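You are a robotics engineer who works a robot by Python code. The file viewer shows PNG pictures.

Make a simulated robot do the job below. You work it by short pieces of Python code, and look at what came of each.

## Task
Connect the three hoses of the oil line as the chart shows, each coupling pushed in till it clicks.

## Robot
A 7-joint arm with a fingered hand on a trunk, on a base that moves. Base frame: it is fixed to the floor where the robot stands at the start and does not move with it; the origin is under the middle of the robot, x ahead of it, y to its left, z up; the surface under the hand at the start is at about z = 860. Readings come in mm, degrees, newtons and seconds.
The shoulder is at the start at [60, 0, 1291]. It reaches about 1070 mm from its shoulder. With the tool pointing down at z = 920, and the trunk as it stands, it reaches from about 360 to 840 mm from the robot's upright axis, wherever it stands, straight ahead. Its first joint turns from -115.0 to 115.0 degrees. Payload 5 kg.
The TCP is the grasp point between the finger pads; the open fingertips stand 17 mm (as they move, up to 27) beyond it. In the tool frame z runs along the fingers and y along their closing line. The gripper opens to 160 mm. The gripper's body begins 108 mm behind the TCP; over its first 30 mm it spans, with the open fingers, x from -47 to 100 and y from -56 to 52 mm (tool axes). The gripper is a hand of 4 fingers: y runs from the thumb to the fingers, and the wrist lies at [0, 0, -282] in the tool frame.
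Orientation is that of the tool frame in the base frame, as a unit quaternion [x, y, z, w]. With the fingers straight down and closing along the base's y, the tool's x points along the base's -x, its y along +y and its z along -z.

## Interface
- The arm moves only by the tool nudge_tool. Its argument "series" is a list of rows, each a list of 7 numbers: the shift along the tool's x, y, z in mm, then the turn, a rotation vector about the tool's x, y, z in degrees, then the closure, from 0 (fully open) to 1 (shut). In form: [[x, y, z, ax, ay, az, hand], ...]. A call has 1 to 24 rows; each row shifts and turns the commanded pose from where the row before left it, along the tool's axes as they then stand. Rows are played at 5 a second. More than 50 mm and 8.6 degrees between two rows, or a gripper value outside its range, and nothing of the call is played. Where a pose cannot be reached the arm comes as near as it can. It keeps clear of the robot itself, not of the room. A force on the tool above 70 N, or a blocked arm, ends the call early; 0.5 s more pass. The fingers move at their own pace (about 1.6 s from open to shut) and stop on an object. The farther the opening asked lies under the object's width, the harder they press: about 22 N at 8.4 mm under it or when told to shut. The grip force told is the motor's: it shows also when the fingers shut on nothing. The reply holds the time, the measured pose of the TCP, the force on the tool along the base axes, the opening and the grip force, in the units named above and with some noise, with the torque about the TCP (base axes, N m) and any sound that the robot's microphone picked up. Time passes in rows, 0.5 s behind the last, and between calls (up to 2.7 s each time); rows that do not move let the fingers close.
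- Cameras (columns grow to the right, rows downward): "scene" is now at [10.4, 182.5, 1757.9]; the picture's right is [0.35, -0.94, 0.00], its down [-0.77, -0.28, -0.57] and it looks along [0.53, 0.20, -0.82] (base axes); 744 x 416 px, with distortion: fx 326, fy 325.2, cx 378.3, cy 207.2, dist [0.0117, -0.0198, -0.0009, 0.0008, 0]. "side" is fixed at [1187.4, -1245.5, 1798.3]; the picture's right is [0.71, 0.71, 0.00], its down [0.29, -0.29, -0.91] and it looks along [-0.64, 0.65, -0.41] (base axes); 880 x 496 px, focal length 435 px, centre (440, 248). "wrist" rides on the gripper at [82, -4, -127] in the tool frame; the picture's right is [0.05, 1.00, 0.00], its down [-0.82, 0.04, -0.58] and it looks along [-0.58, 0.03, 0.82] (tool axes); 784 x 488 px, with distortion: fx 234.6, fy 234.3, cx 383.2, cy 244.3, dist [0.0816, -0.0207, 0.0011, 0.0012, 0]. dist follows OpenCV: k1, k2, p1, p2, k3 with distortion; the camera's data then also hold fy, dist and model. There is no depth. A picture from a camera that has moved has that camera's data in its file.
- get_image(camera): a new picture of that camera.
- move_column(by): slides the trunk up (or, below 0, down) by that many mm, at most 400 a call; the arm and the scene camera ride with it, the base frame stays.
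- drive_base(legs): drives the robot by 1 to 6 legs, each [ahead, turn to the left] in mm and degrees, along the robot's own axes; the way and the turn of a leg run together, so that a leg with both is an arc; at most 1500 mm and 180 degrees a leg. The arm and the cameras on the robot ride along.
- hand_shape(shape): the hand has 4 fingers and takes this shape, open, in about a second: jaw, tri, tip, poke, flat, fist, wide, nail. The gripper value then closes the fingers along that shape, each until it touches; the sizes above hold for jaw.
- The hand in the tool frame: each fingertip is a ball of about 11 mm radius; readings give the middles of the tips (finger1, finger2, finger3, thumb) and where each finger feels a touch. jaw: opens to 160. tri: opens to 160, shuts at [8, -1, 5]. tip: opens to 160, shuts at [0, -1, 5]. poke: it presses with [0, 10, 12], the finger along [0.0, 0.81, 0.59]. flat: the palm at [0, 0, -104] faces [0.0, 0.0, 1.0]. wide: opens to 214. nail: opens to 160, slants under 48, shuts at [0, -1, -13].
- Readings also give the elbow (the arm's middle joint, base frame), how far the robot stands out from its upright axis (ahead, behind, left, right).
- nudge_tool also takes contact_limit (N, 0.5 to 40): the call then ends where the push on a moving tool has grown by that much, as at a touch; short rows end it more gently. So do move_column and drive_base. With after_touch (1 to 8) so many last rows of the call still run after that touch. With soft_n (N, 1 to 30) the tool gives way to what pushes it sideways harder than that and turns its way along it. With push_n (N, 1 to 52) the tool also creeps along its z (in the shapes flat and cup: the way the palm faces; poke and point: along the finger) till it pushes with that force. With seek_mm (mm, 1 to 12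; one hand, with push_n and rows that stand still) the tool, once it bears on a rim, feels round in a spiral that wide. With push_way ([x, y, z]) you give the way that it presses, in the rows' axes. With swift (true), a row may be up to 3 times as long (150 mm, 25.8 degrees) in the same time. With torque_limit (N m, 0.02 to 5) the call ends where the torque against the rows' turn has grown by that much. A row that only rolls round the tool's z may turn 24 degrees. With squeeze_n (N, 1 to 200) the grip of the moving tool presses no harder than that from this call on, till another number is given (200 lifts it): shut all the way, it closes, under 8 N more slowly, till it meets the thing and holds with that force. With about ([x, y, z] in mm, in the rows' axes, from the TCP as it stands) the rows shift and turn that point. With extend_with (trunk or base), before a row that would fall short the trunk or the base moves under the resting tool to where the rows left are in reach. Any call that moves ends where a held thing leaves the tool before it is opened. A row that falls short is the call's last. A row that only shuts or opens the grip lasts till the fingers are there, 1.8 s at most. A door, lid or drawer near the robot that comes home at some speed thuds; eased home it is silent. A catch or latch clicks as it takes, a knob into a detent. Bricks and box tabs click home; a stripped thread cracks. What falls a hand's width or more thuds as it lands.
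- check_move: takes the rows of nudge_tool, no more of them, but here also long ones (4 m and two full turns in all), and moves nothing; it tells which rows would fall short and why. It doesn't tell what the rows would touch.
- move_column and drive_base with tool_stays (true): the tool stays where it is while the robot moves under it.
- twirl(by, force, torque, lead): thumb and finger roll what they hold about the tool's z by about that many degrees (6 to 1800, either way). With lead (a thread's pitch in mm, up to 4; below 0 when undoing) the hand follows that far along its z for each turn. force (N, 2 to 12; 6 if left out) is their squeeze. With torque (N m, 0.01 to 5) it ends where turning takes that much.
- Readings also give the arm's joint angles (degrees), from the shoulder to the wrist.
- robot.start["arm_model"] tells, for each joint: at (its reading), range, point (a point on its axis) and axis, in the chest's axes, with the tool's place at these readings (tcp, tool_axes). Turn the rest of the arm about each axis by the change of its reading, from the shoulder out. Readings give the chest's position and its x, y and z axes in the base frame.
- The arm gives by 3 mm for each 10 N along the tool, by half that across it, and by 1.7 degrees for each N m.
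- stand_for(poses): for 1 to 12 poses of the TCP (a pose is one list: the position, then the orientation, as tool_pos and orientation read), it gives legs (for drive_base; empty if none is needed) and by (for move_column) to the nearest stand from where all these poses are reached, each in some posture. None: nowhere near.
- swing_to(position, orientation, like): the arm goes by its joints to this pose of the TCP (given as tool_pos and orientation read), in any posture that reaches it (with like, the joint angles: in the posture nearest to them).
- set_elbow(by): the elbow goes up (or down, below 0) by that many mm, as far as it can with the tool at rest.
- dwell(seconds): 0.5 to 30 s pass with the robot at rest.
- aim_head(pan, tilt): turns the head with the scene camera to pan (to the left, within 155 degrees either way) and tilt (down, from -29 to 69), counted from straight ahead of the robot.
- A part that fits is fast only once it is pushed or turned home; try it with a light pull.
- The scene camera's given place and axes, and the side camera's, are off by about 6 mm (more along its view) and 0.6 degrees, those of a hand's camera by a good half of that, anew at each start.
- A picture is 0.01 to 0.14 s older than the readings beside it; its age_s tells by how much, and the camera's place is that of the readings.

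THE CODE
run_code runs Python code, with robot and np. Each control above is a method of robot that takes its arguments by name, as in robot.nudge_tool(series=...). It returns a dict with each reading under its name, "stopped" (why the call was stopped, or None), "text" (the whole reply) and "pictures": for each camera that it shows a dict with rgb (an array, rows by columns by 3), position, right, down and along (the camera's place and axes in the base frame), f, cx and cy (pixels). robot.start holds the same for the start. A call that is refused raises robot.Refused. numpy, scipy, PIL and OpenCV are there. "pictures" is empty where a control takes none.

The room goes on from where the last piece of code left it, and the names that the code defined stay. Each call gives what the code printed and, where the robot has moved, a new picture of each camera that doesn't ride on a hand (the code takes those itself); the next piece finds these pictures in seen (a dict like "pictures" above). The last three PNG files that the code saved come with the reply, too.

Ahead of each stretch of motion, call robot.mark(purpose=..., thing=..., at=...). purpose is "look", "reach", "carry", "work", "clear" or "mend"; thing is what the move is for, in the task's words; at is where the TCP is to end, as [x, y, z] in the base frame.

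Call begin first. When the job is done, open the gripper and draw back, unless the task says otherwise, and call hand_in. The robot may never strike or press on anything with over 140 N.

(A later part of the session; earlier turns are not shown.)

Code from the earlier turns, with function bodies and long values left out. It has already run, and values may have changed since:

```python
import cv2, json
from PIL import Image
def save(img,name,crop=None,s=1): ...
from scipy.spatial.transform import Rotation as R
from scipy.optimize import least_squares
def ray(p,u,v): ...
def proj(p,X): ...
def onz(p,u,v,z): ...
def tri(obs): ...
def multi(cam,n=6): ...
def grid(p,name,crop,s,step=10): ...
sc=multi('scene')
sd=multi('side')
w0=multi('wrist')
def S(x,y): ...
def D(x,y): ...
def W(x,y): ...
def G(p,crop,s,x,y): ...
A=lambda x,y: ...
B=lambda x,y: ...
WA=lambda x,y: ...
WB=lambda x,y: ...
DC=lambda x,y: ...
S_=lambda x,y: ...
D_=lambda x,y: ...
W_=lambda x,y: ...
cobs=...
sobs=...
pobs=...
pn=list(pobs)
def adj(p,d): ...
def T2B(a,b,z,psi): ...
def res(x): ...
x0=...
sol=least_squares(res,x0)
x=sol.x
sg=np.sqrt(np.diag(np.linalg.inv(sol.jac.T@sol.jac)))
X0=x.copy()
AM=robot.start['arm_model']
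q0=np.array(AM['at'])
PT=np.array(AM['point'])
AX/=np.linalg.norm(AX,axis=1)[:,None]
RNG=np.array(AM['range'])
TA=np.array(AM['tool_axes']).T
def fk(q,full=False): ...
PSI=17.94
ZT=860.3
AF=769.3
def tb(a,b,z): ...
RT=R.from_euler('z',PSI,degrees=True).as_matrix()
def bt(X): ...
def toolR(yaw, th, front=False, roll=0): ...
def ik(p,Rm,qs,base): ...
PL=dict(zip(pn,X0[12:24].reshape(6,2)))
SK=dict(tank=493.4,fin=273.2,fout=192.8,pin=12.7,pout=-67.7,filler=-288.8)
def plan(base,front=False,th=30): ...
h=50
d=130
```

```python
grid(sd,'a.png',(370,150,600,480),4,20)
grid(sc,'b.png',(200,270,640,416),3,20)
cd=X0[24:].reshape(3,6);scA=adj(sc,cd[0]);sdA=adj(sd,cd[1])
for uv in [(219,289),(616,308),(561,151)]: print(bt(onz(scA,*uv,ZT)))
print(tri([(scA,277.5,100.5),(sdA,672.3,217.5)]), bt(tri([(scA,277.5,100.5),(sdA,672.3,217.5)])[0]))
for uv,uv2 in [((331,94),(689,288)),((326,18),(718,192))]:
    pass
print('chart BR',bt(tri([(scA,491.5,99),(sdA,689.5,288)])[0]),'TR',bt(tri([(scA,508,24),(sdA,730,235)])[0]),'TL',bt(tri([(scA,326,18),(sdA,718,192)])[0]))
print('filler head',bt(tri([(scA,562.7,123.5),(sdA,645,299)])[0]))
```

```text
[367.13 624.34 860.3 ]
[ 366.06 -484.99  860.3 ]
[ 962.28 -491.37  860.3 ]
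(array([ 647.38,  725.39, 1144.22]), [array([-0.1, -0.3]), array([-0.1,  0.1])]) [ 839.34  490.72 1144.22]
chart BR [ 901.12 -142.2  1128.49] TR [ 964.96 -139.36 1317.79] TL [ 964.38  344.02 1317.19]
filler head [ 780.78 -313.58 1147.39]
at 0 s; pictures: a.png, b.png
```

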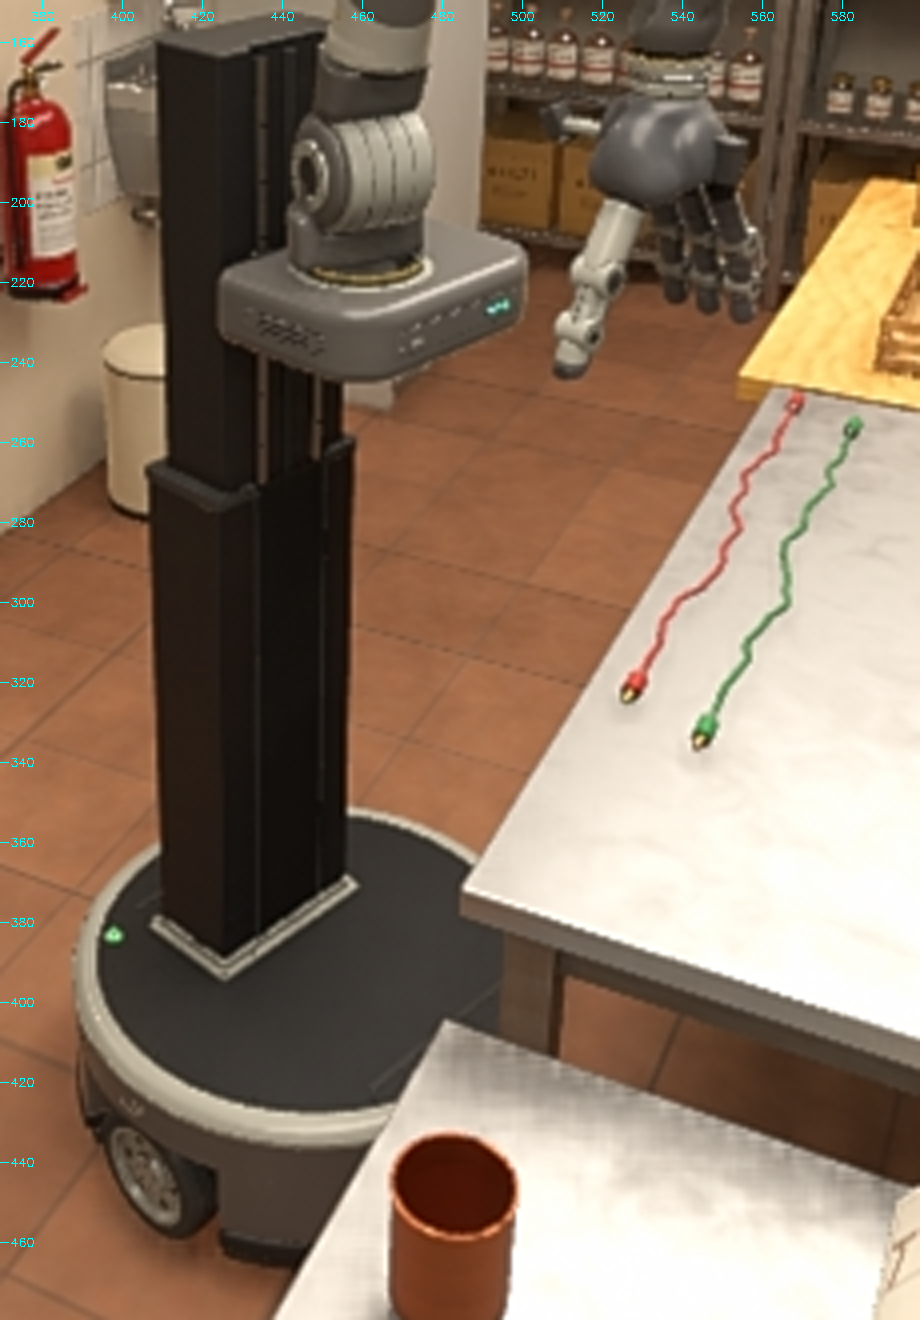

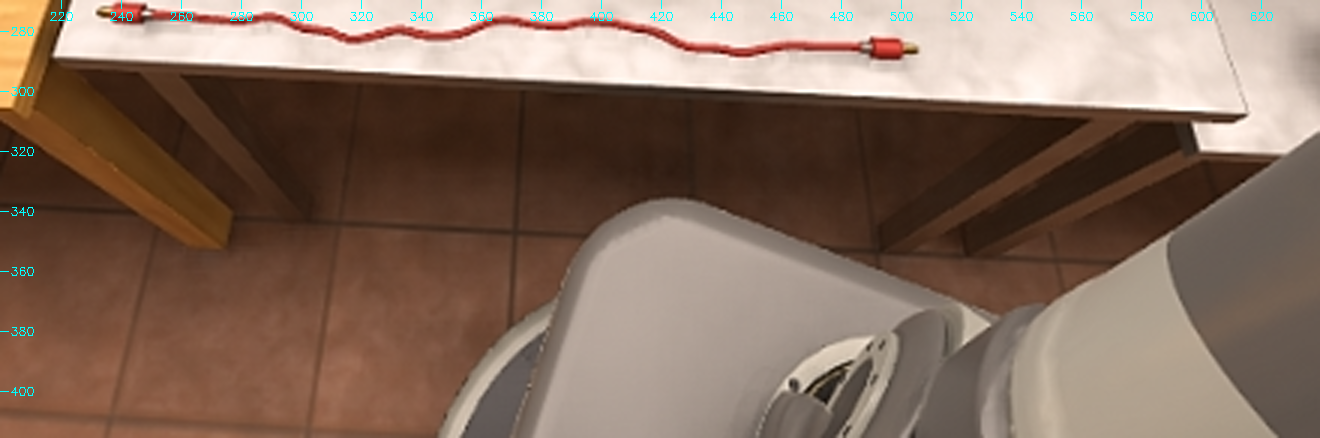

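```python
robot.mark(purpose='reach',thing='coupling of the yellow hose',at=tb(*PL['yelR'],ZT+12).round(0).tolist())
r=robot.hand_shape(shape='tip');print(r['text'])
w1=multi('wrist',3);save(w1['rgb'],'c.png',None,2)
sd1=multi('side',4);grid(sd1,'a.png',(490,160,580,255),10,10)
sc1=multi('scene',4);grid(sc1,'b.png',(570,90,744,220),8,10)
```

```text
t: 0.9
tool_pos: [513.5, -180.9, 1303.2]
orientation: [-0.001, 1.0, 0.0, 0.0]
contact_force: [-0.3, 0.6, -0.6]
wrist_torque: [0.01, -0.02, 0.0]
width: 159.9
grip_force: 0.2
shape: tip
fingertips: [[29.8, 122.3, -11.9], [-0.2, 89.6, 6.5], [-30.4, 121.9, -12.1], [-0.1, -92.8, 3.9]]
joint angles: [16.8, 9.4, -5.5, 98.3, -24.0, 86.0, -137.5]
elbow: [154.3, -32.8, 1663.8]
trunk travel left (down, up): [-900.0, 90.0]
robot x, y, heading: [-3.7, 0.7, -0.0]
stands out: [581.0, 302.0, 345.0, 345.0]
chest position: [-0.3, -0.4, 1290.1]
chest axes: [[1.0, 0.0, -0.0001], [0.0, 1.0, 0.0], [0.0001, 0.0, 1.0]]
head pan, tilt: [20.2, 55.5]
at 1 s; pictures: scene, side, c.png, a.png, b.png
```

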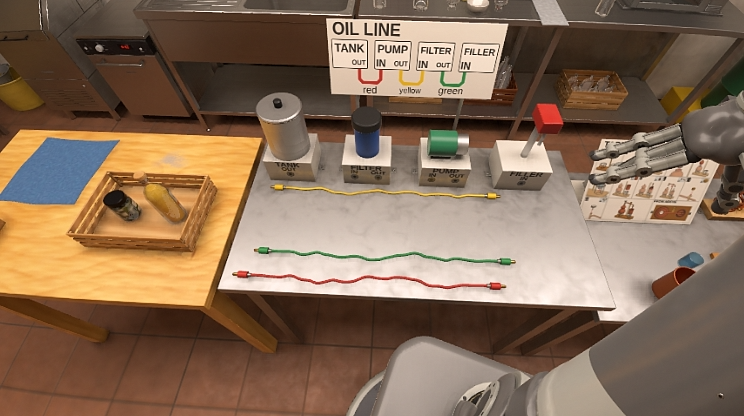

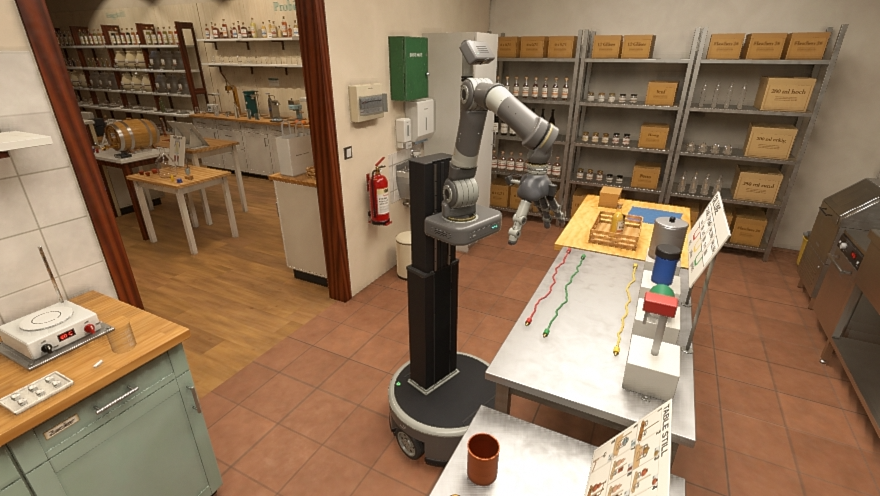

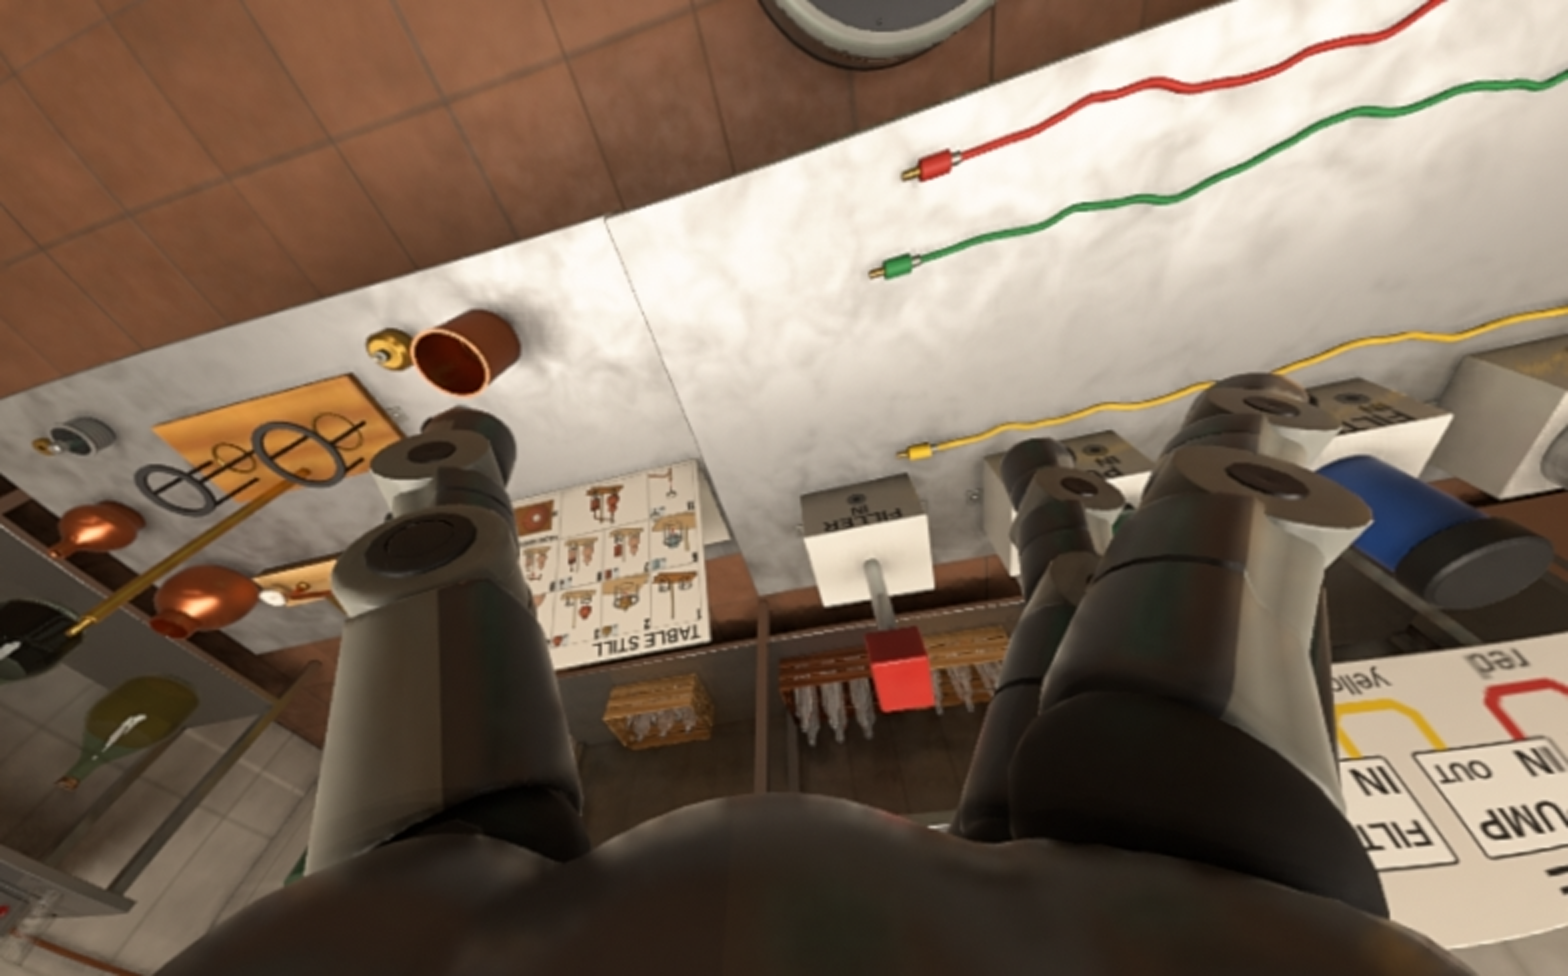

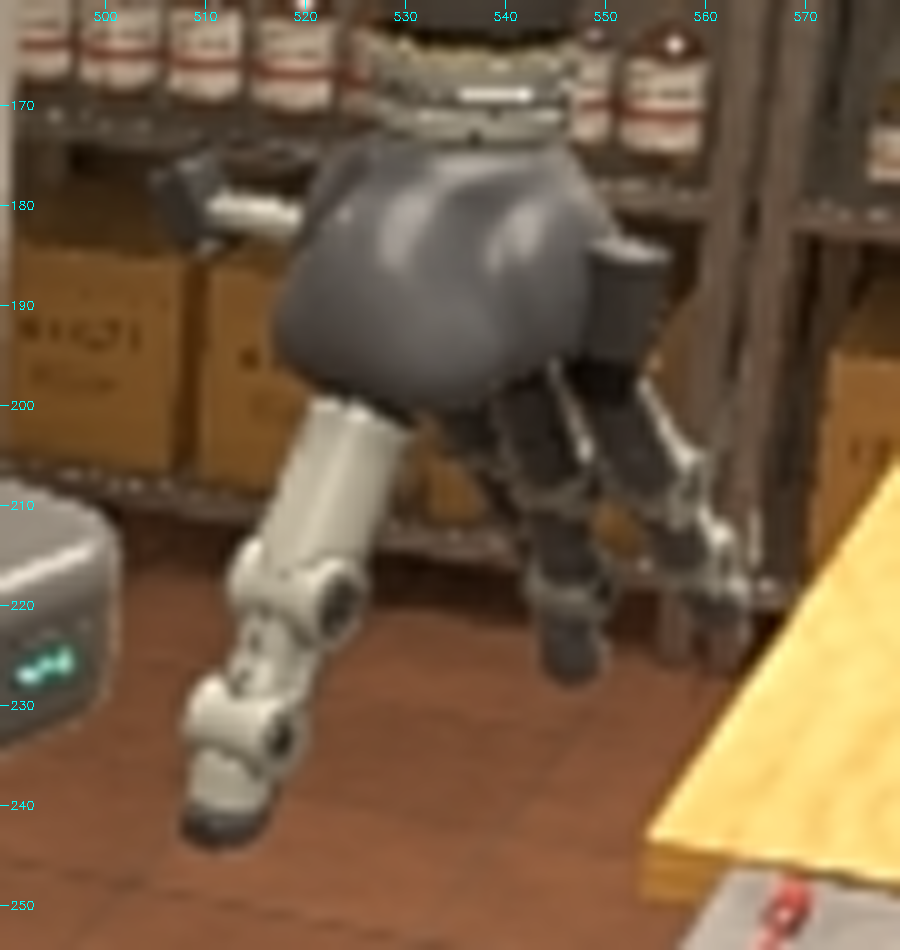

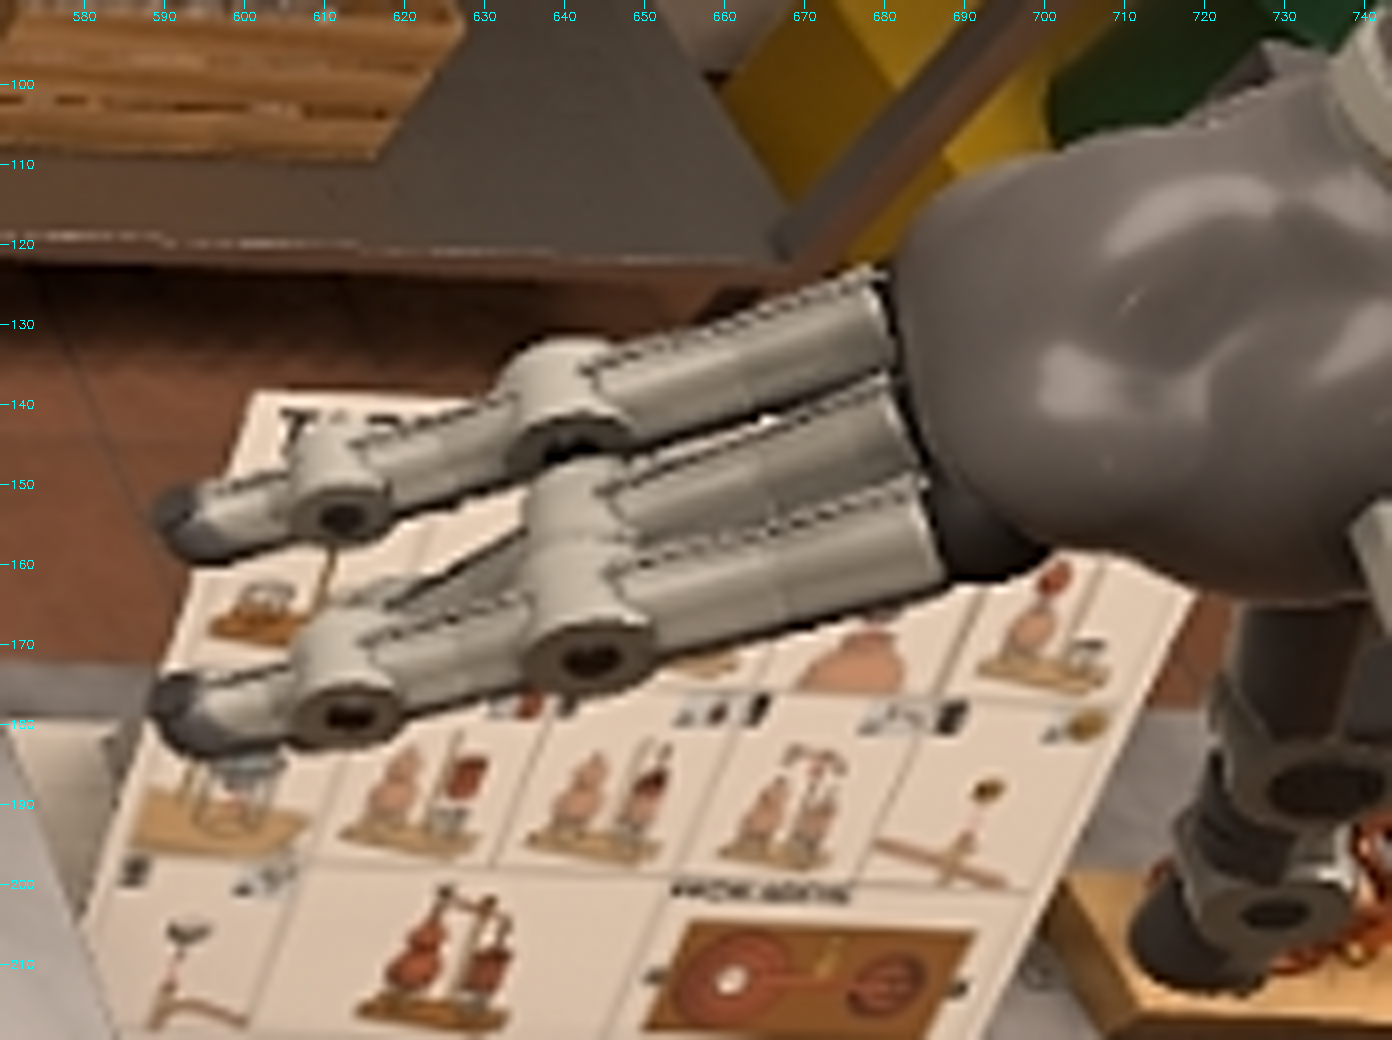

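```python
def plan2(base,th=30,roll=25):
    seq=[('yelR','pout'),('yelL','fin'),('greenL','fout'),('greenR','filler'),('redR','pin'),('redL','tank')]
    q=q0.copy();pc,Mc=fk(q);pc=pc+[base[0],base[1],base[3]]
    for pl,sk in seq:
        a,b=PL[pl]
        if pl[0]=='y':a=660
        for nm,p,M in((pl,tb(a,b,ZT+16),toolR(90 if pl[-1]=='L' else -90,th)),(sk,tb(AF-20,SK[sk],ZT+40),toolR(0,th,roll=roll))):
            rv=R.from_matrix(M@Mc.T).as_rotvec()
            for s in np.linspace(.1,1,10):
                q,e=ik(pc+(p-pc)*s,R.from_rotvec(rv*s).as_matrix()@Mc,q,base)
            pc,Mc=p,M
            print(nm.ljust(7),q.round(0),round(e,1))
print(toolR(0,30,roll=25).T@RT)
for cz in(1090,990): print(cz);plan2((0,0,0,cz))
```

```text
[[-0.87  0.21 -0.45]
 [-0.    0.91  0.42]
 [ 0.5   0.37 -0.78]]
1090
yelR    [-19.  42.  -5.  91. -51.  60.   3.] 0.0
pout    [  30.   47.   46.   98.   -8.   25. -109.] 0.0
yelL    [ -46.   61.   13.   55.    2.   58. -172.] 0.0
fin     [ -42.   39.   -6.   95.   55.   19. -122.] 0.0
greenL  [ -53.   40.   10.   93.   23.   34. -172.] 0.0
fout    [ -34.   37.   -6.  100.   63.   23. -138.] 0.0
greenR  [-46.  28. -38. 124. -34.  37.   6.] 0.0
filler  [  34.   53.   31.   75.    4.   51. -144.] 0.0
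redR    [-74.  29. -61. 137. -20.  31.   1.] 0.0
pin     [ 26.  47.  50. 101. -25.  20. -84.] 0.0
redL    [ -52.   40.   23.   98.    6.   25. -148.] 0.0
tank    [-66.  54. -20.  69.  28.  26. -76.] 0.0
990
yelR    [-17.  34.  -3.  88. -53.  72.  -7.] 0.0
pout    [  13.   31.   20.   95.   23.   42. -134.] 0.0
yelL    [ -48.   55.   10.   50.   -1.   69. -172.] 0.0
fin     [ -43.   31.   -9.   92.   31.   28. -102.] 0.0
greenL  [ -58.   32.    4.   90.   18.   47. -170.] 0.0
fout    [ -35.   28.   -8.   97.   38.   31. -116.] 0.0
greenR  [-19.  12.  -7. 121. -54.  59.   4.] 0.0
filler  [  23.   43.   11.   72.   16.   66. -152.] 0.0
redR    [-18.   2.   0. 134. -56.  60.  11.] 0.0
pin     [   3.   28.   17.   98.   26.   36. -127.] 0.0
redL    [ -67.   29.    3.   95.   20.   41. -161.] 0.0
tank    [-63.  47. -16.  65.  11.  36. -68.] 0.0
at 1 s; pictures: none, as the robot has not moved
```

```python
r=robot.move_column(by=-300);print(r['text'])
w2=multi('wrist',4);save(w2['rgb'],'c.png',None,2)
sc2=multi('scene',6);save(sc2['rgb'],'b.png',None,2)
```

```text
t: 5.0
tool_pos: [513.5, -181.0, 1004.3]
orientation: [-0.001, 1.0, 0.0, 0.0]
contact_force: [0.1, 0.7, 0.7]
wrist_torque: [0.01, 0.02, 0.0]
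width: 159.9
grip_force: 0.1
shape: tip
fingertips: [[30.2, 124.8, -15.2], [-0.2, 89.6, 6.5], [-30.2, 124.8, -15.2], [-0.1, -92.8, 3.9]]
joint angles: [16.5, 9.4, -5.9, 98.3, -23.9, 85.9, -137.5]
elbow: [156.2, -32.5, 1369.5]
trunk travel left (down, up): [-600.0, 390.0]
robot x, y, heading: [-3.7, 0.7, -0.0]
stands out: [581.0, 302.0, 345.0, 345.0]
chest position: [-0.1, 0.1, 992.9]
chest axes: [[1.0, 0.0, -0.0001], [0.0, 1.0, 0.0], [0.0001, 0.0, 1.0]]
head pan, tilt: [20.2, 55.5]
at 5 s; pictures: scene, side, c.png, b.png
```

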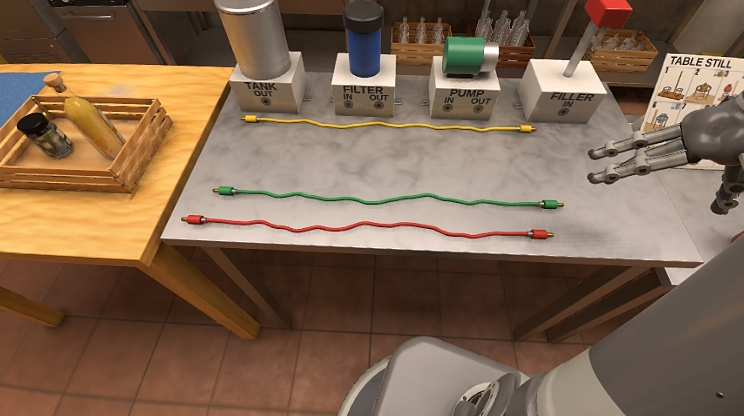

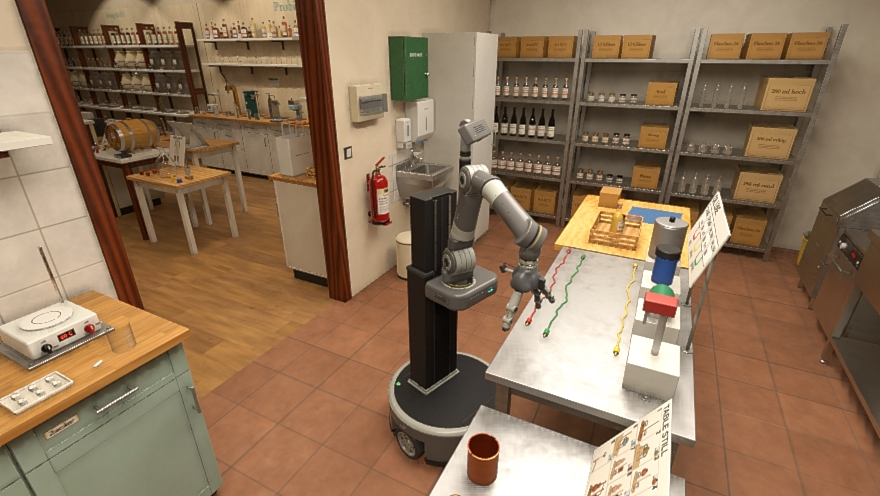

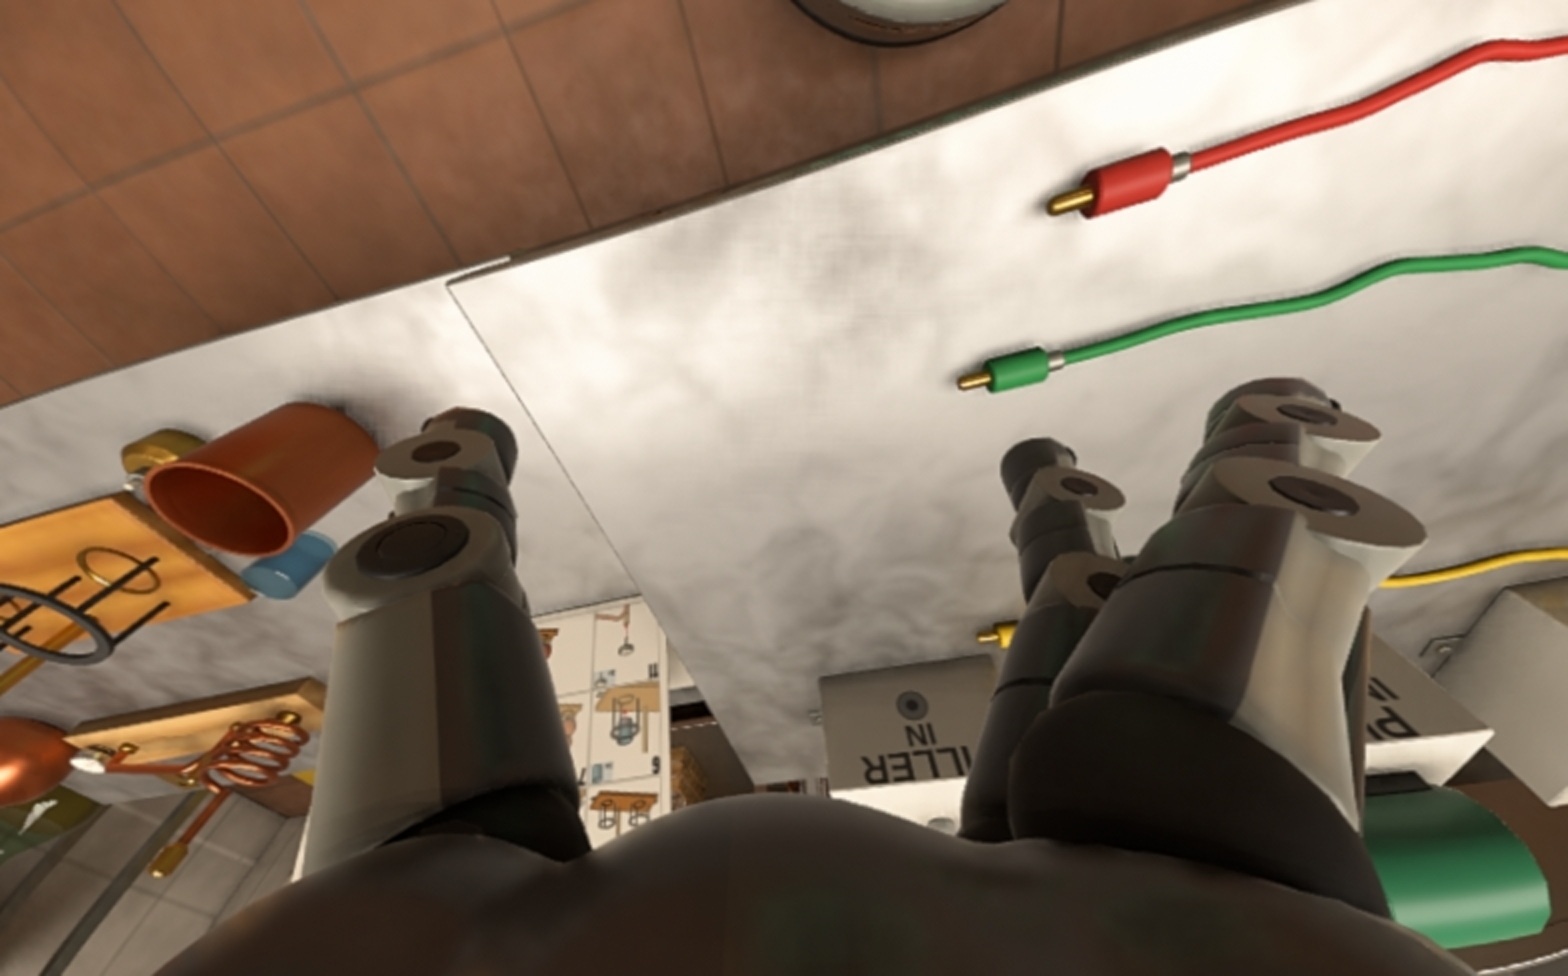

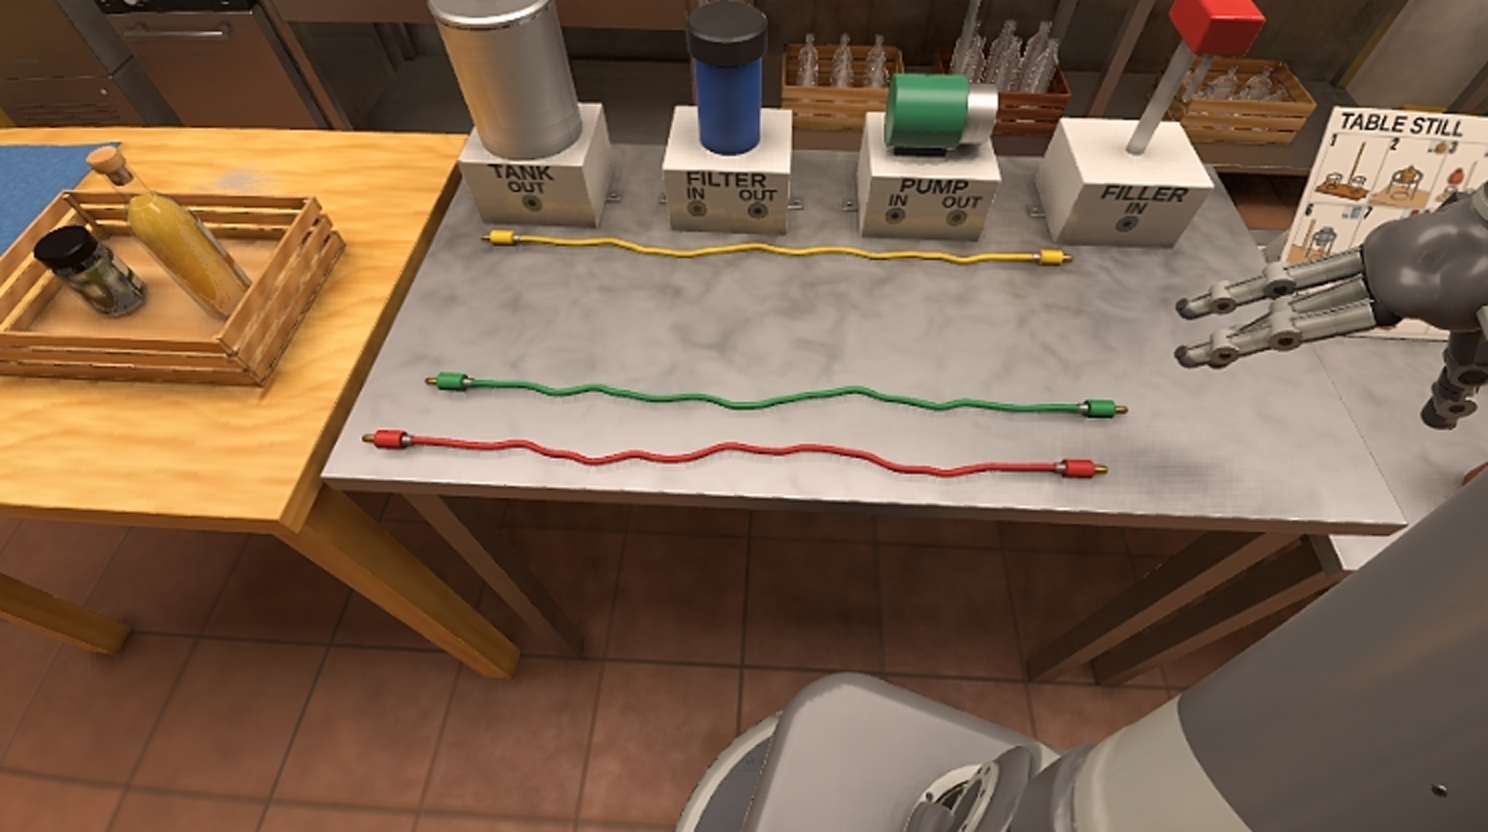

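```python
grid(w2,'a.png',(470,60,620,210),9)
grid(sc2,'b.png',(225,70,405,135),9)
grid(sc2,'c.png',(420,70,615,140),8)
```

```text
at 5 s; pictures: a.png, b.png, c.png
```

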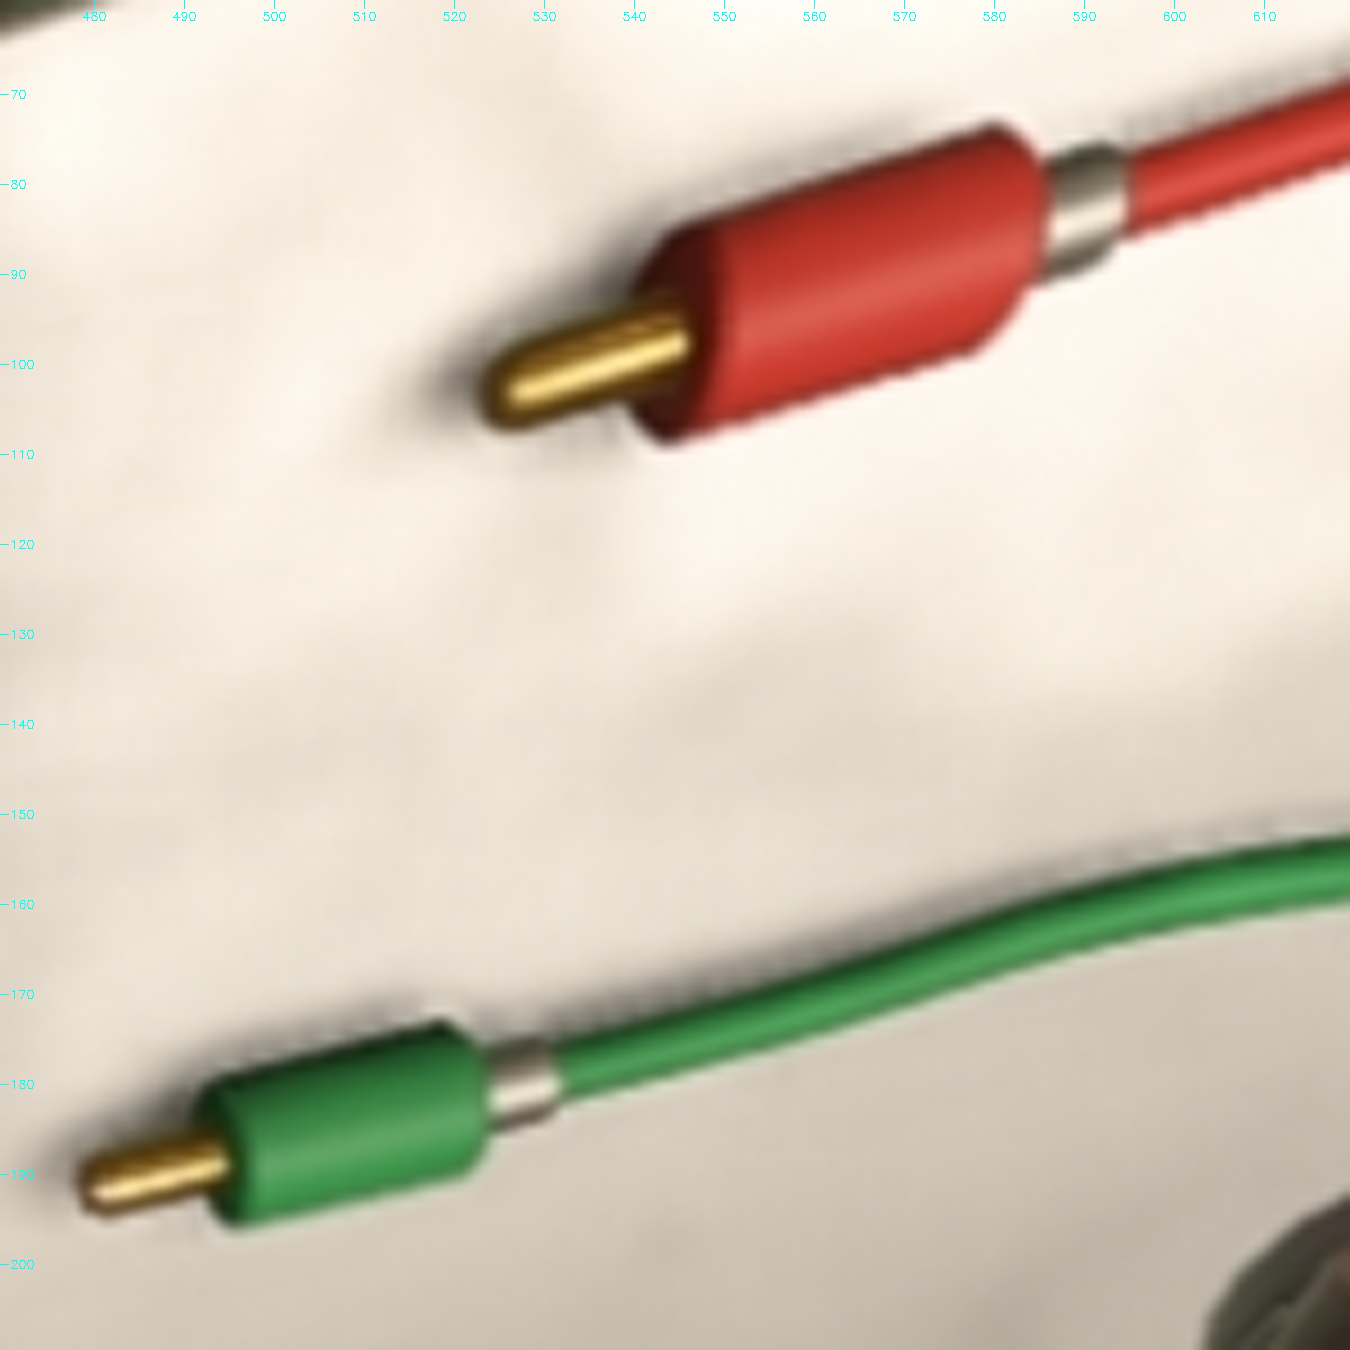

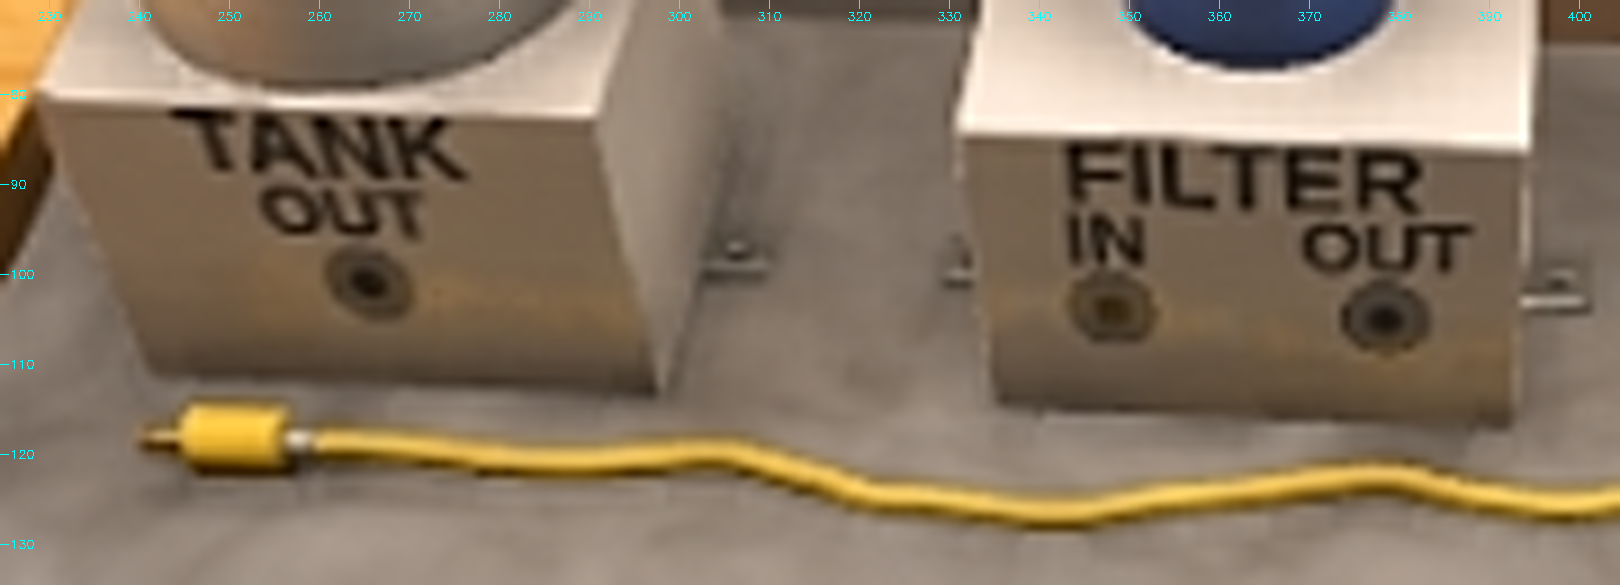

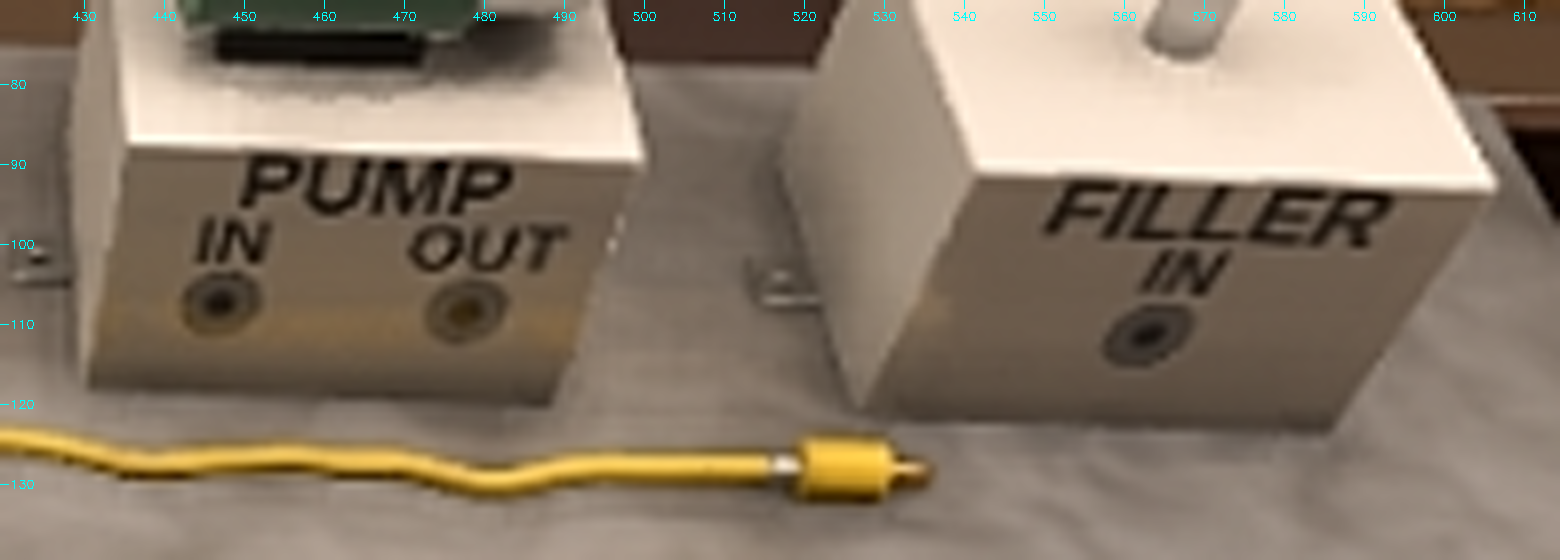

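```python
PICS={'sc':(sc,0),'sd':(sd,1),'w':(w0,2),'sc2':(sc2,0),'w2':(w2,2)}
def camfix(p,d):
    M=np.stack([p['right'],p['down'],p['along']],1).astype(float)
    U,_,Vt=np.linalg.svd(M);M=U@Vt
    q=dict(p);q['position']=np.array(p['position'])+M@d[:3]
    M=M@R.from_rotvec(np.radians(d[3:6])).as_matrix()
    q['right'],q['down'],q['along']=M.T;return q
A2=lambda x,y:('sc2',)+G(0,(225,70),9,x,y)
B2=lambda x,y:('sc2',)+G(0,(420,70),8,x,y)
W2=lambda x,y:('w2',)+G(0,(470,60),9,x,y)
W2_=lambda x,y:('w2',)+G(0,(0,0),2,x,y)
S2_=lambda x,y:('sc2',)+G(0,(0,0),2,x,y)
cobs+=[(0,1,1,0,A2(38,95)),(0,-1,1,0,A2(594,120)),(0,1,0,0,A2(150,373)),(0,-1,0,0,A2(660,396)),(1,1,1,0,A2(958,131)),(1,-1,1,0,A2(1531,152)),(1,1,0,0,A2(998,404)),(1,-1,0,0,A2(1513,425)),
(2,1,1,0,B2(128,146)),(2,-1,1,0,B2(645,164)),(2,1,0,0,B2(88,387)),(2,-1,0,0,B2(552,405)),(3,1,1,0,B2(977,174)),(3,-1,1,0,B2(1498,192)),(3,1,0,0,B2(860,414)),(3,-1,0,0,B2(1333,434)),
(3,-1,0,0,W2_(820,677)),(3,-1,1,0,W2_(830,790)),(2,1,1,0,W2_(1494,731))]
sobs+=[(0,0,A2(368,284)),(1,1,A2(1112,308)),(1,-1,A2(1386,317)),(2,1,B2(221,303)),(2,-1,B2(466,311)),(3,0,B2(1149,335)),(3,0,W2_(911,705))]
pobs['redR']+=[W2(832,286),S2_(1078,468)];pobs['greenR']+=[W2(342,1125),S2_(1100,409)];pobs['yelR']+=[B2(846,469)];pobs['yelL']+=[A2(235,435)]
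pobs['greenL']+=[S2_(452,381)];pobs['redL']+=[S2_(389,439)]
ZPRI=[860,3]
def res(x):
    psi,zT,af,wd,ht,dp,hs,ds=x[:8];bc=x[8:12];pl=x[12:24].reshape(6,2);cd=x[24:].reshape(3,6)
    C={k:camfix(p,cd[i]) for k,(p,i) in PICS.items()};r=[]
    for u,s,t,bk,(c,U,V) in cobs: r+=list((proj(C[c],T2B(af+bk*dp,bc[u]+s*wd/2,zT+t*ht,psi))-[U,V])/.5)
    for u,s,(c,U,V) in sobs: r+=list((proj(C[c],T2B(af,bc[u]+s*ds,zT+hs,psi))-[U,V])/.3)
    for i,n in enumerate(pn):
        for c,U,V in pobs[n]: r+=list((proj(C[c],T2B(*pl[i],zT+10,psi))-[U,V])/.4)
    r+=list((cd/np.array([[4,4,6,.4,.4,.4],[4,4,6,.4,.4,.4],[2,2,3,.25,.25,.25]])).ravel())
    r+=[(zT-ZPRI[0])/ZPRI[1]]
    return np.array(r)
def refit():
    global X0,CD,PSI,ZT,AF,RT,PL,SK,HS
    sol=least_squares(res,X0,loss='soft_l1');x=X0=sol.x
    sg=np.sqrt(np.diag(np.linalg.inv(sol.jac.T@sol.jac)))
    print('psi,zT,af,wd,ht,dp,hs,ds',x[:8],sg[:8]);print(x[8:12],sg[8:12]);CD=x[24:].reshape(3,6);print(CD);print(np.sqrt(np.mean(sol.fun**2)),abs(sol.fun).max())
    PSI,ZT,AF=x[:3];HS=x[6];RT=R.from_euler('z',PSI,degrees=True).as_matrix()
    PL=dict(zip(pn,x[12:24].reshape(6,2)));print({k:v.round(1).tolist() for k,v in PL.items()})
    SK=dict(tank=x[8],fin=x[9]+x[7],fout=x[9]-x[7],pin=x[10]+x[7],pout=x[10]-x[7],filler=x[11])
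refit()
def cyl(c,d,r,s0,s1,n=48):
    d=d/np.linalg.norm(d);u=np.cross(d,[0.01,0.02,1]);u/=np.linalg.norm(u);v=np.cross(d,u);t=np.linspace(0,2*np.pi,n,endpoint=False)
    ring=r*(np.outer(np.cos(t),u)+np.outer(np.sin(t),v));return c+s0*d+ring,c+s1*d+ring
def overlay(p,name,crop,s,polys=(),dots=()):
    x0,y0,x1,y1=crop
    a=cv2.resize(p['rgb'][y0:y1,x0:x1],None,fx=s,fy=s,interpolation=cv2.INTER_CUBIC).copy()
    f=lambda P:np.round((np.atleast_2d(proj(p,P))-[x0,y0]+.5)*s).astype(np.int32)
    for P in polys: cv2.polylines(a,[f(P)],True,(0,255,255),1,cv2.LINE_AA)
    for P in dots: cv2.drawMarker(a,tuple(int(v) for v in f(P)[0]),(255,0,255),cv2.MARKER_CROSS,10,1)
    Image.fromarray(a).save(name)
def plugpolys(c,d,r=10,L=30,nl=16):
    return list(cyl(c,d,r,-L/2,L/2))+list(cyl(c,d,4,L/2,L/2+nl-4))+list(cyl(c,d,5,-L/2-8,-L/2))
d=-RT[:,1]
overlay(camfix(w2,CD[2]),'a.png',(470,60,620,210),9,plugpolys(tb(*PL['redR'],ZT+10),d)+plugpolys(tb(*PL['greenR'],ZT+10),d),[tb(*PL[k],ZT+10)+31*d for k in('redR','greenR')])
```

```text
psi,zT,af,wd,ht,dp,hs,ds [ 17.98 861.28 768.74 158.25  96.03 139.02  37.3   40.13] [0.17 2.   2.61 0.54 0.51 0.72 0.48 0.27]
[ 489.76  230.12  -29.62 -290.01] [3.63 3.32 3.14 3.  ]
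[[ 8.93  1.36 -1.83 -0.45  0.06 -0.6 ]
 [-1.72  1.3   1.47  0.01  0.08 -0.05]
 [ 1.57  0.23  0.79 -0.14 -0.17 -0.04]]
0.6078116332929592 2.2336485008685076
{'redR': [412.9, -158.9], 'greenR': [490.0, -199.8], 'yelR': [730.8, -194.6], 'redL': [411.4, 563.9], 'greenL': [490.9, 521.9], 'yelL': [731.2, 528.8]}
at 5 s; pictures: a.png
```

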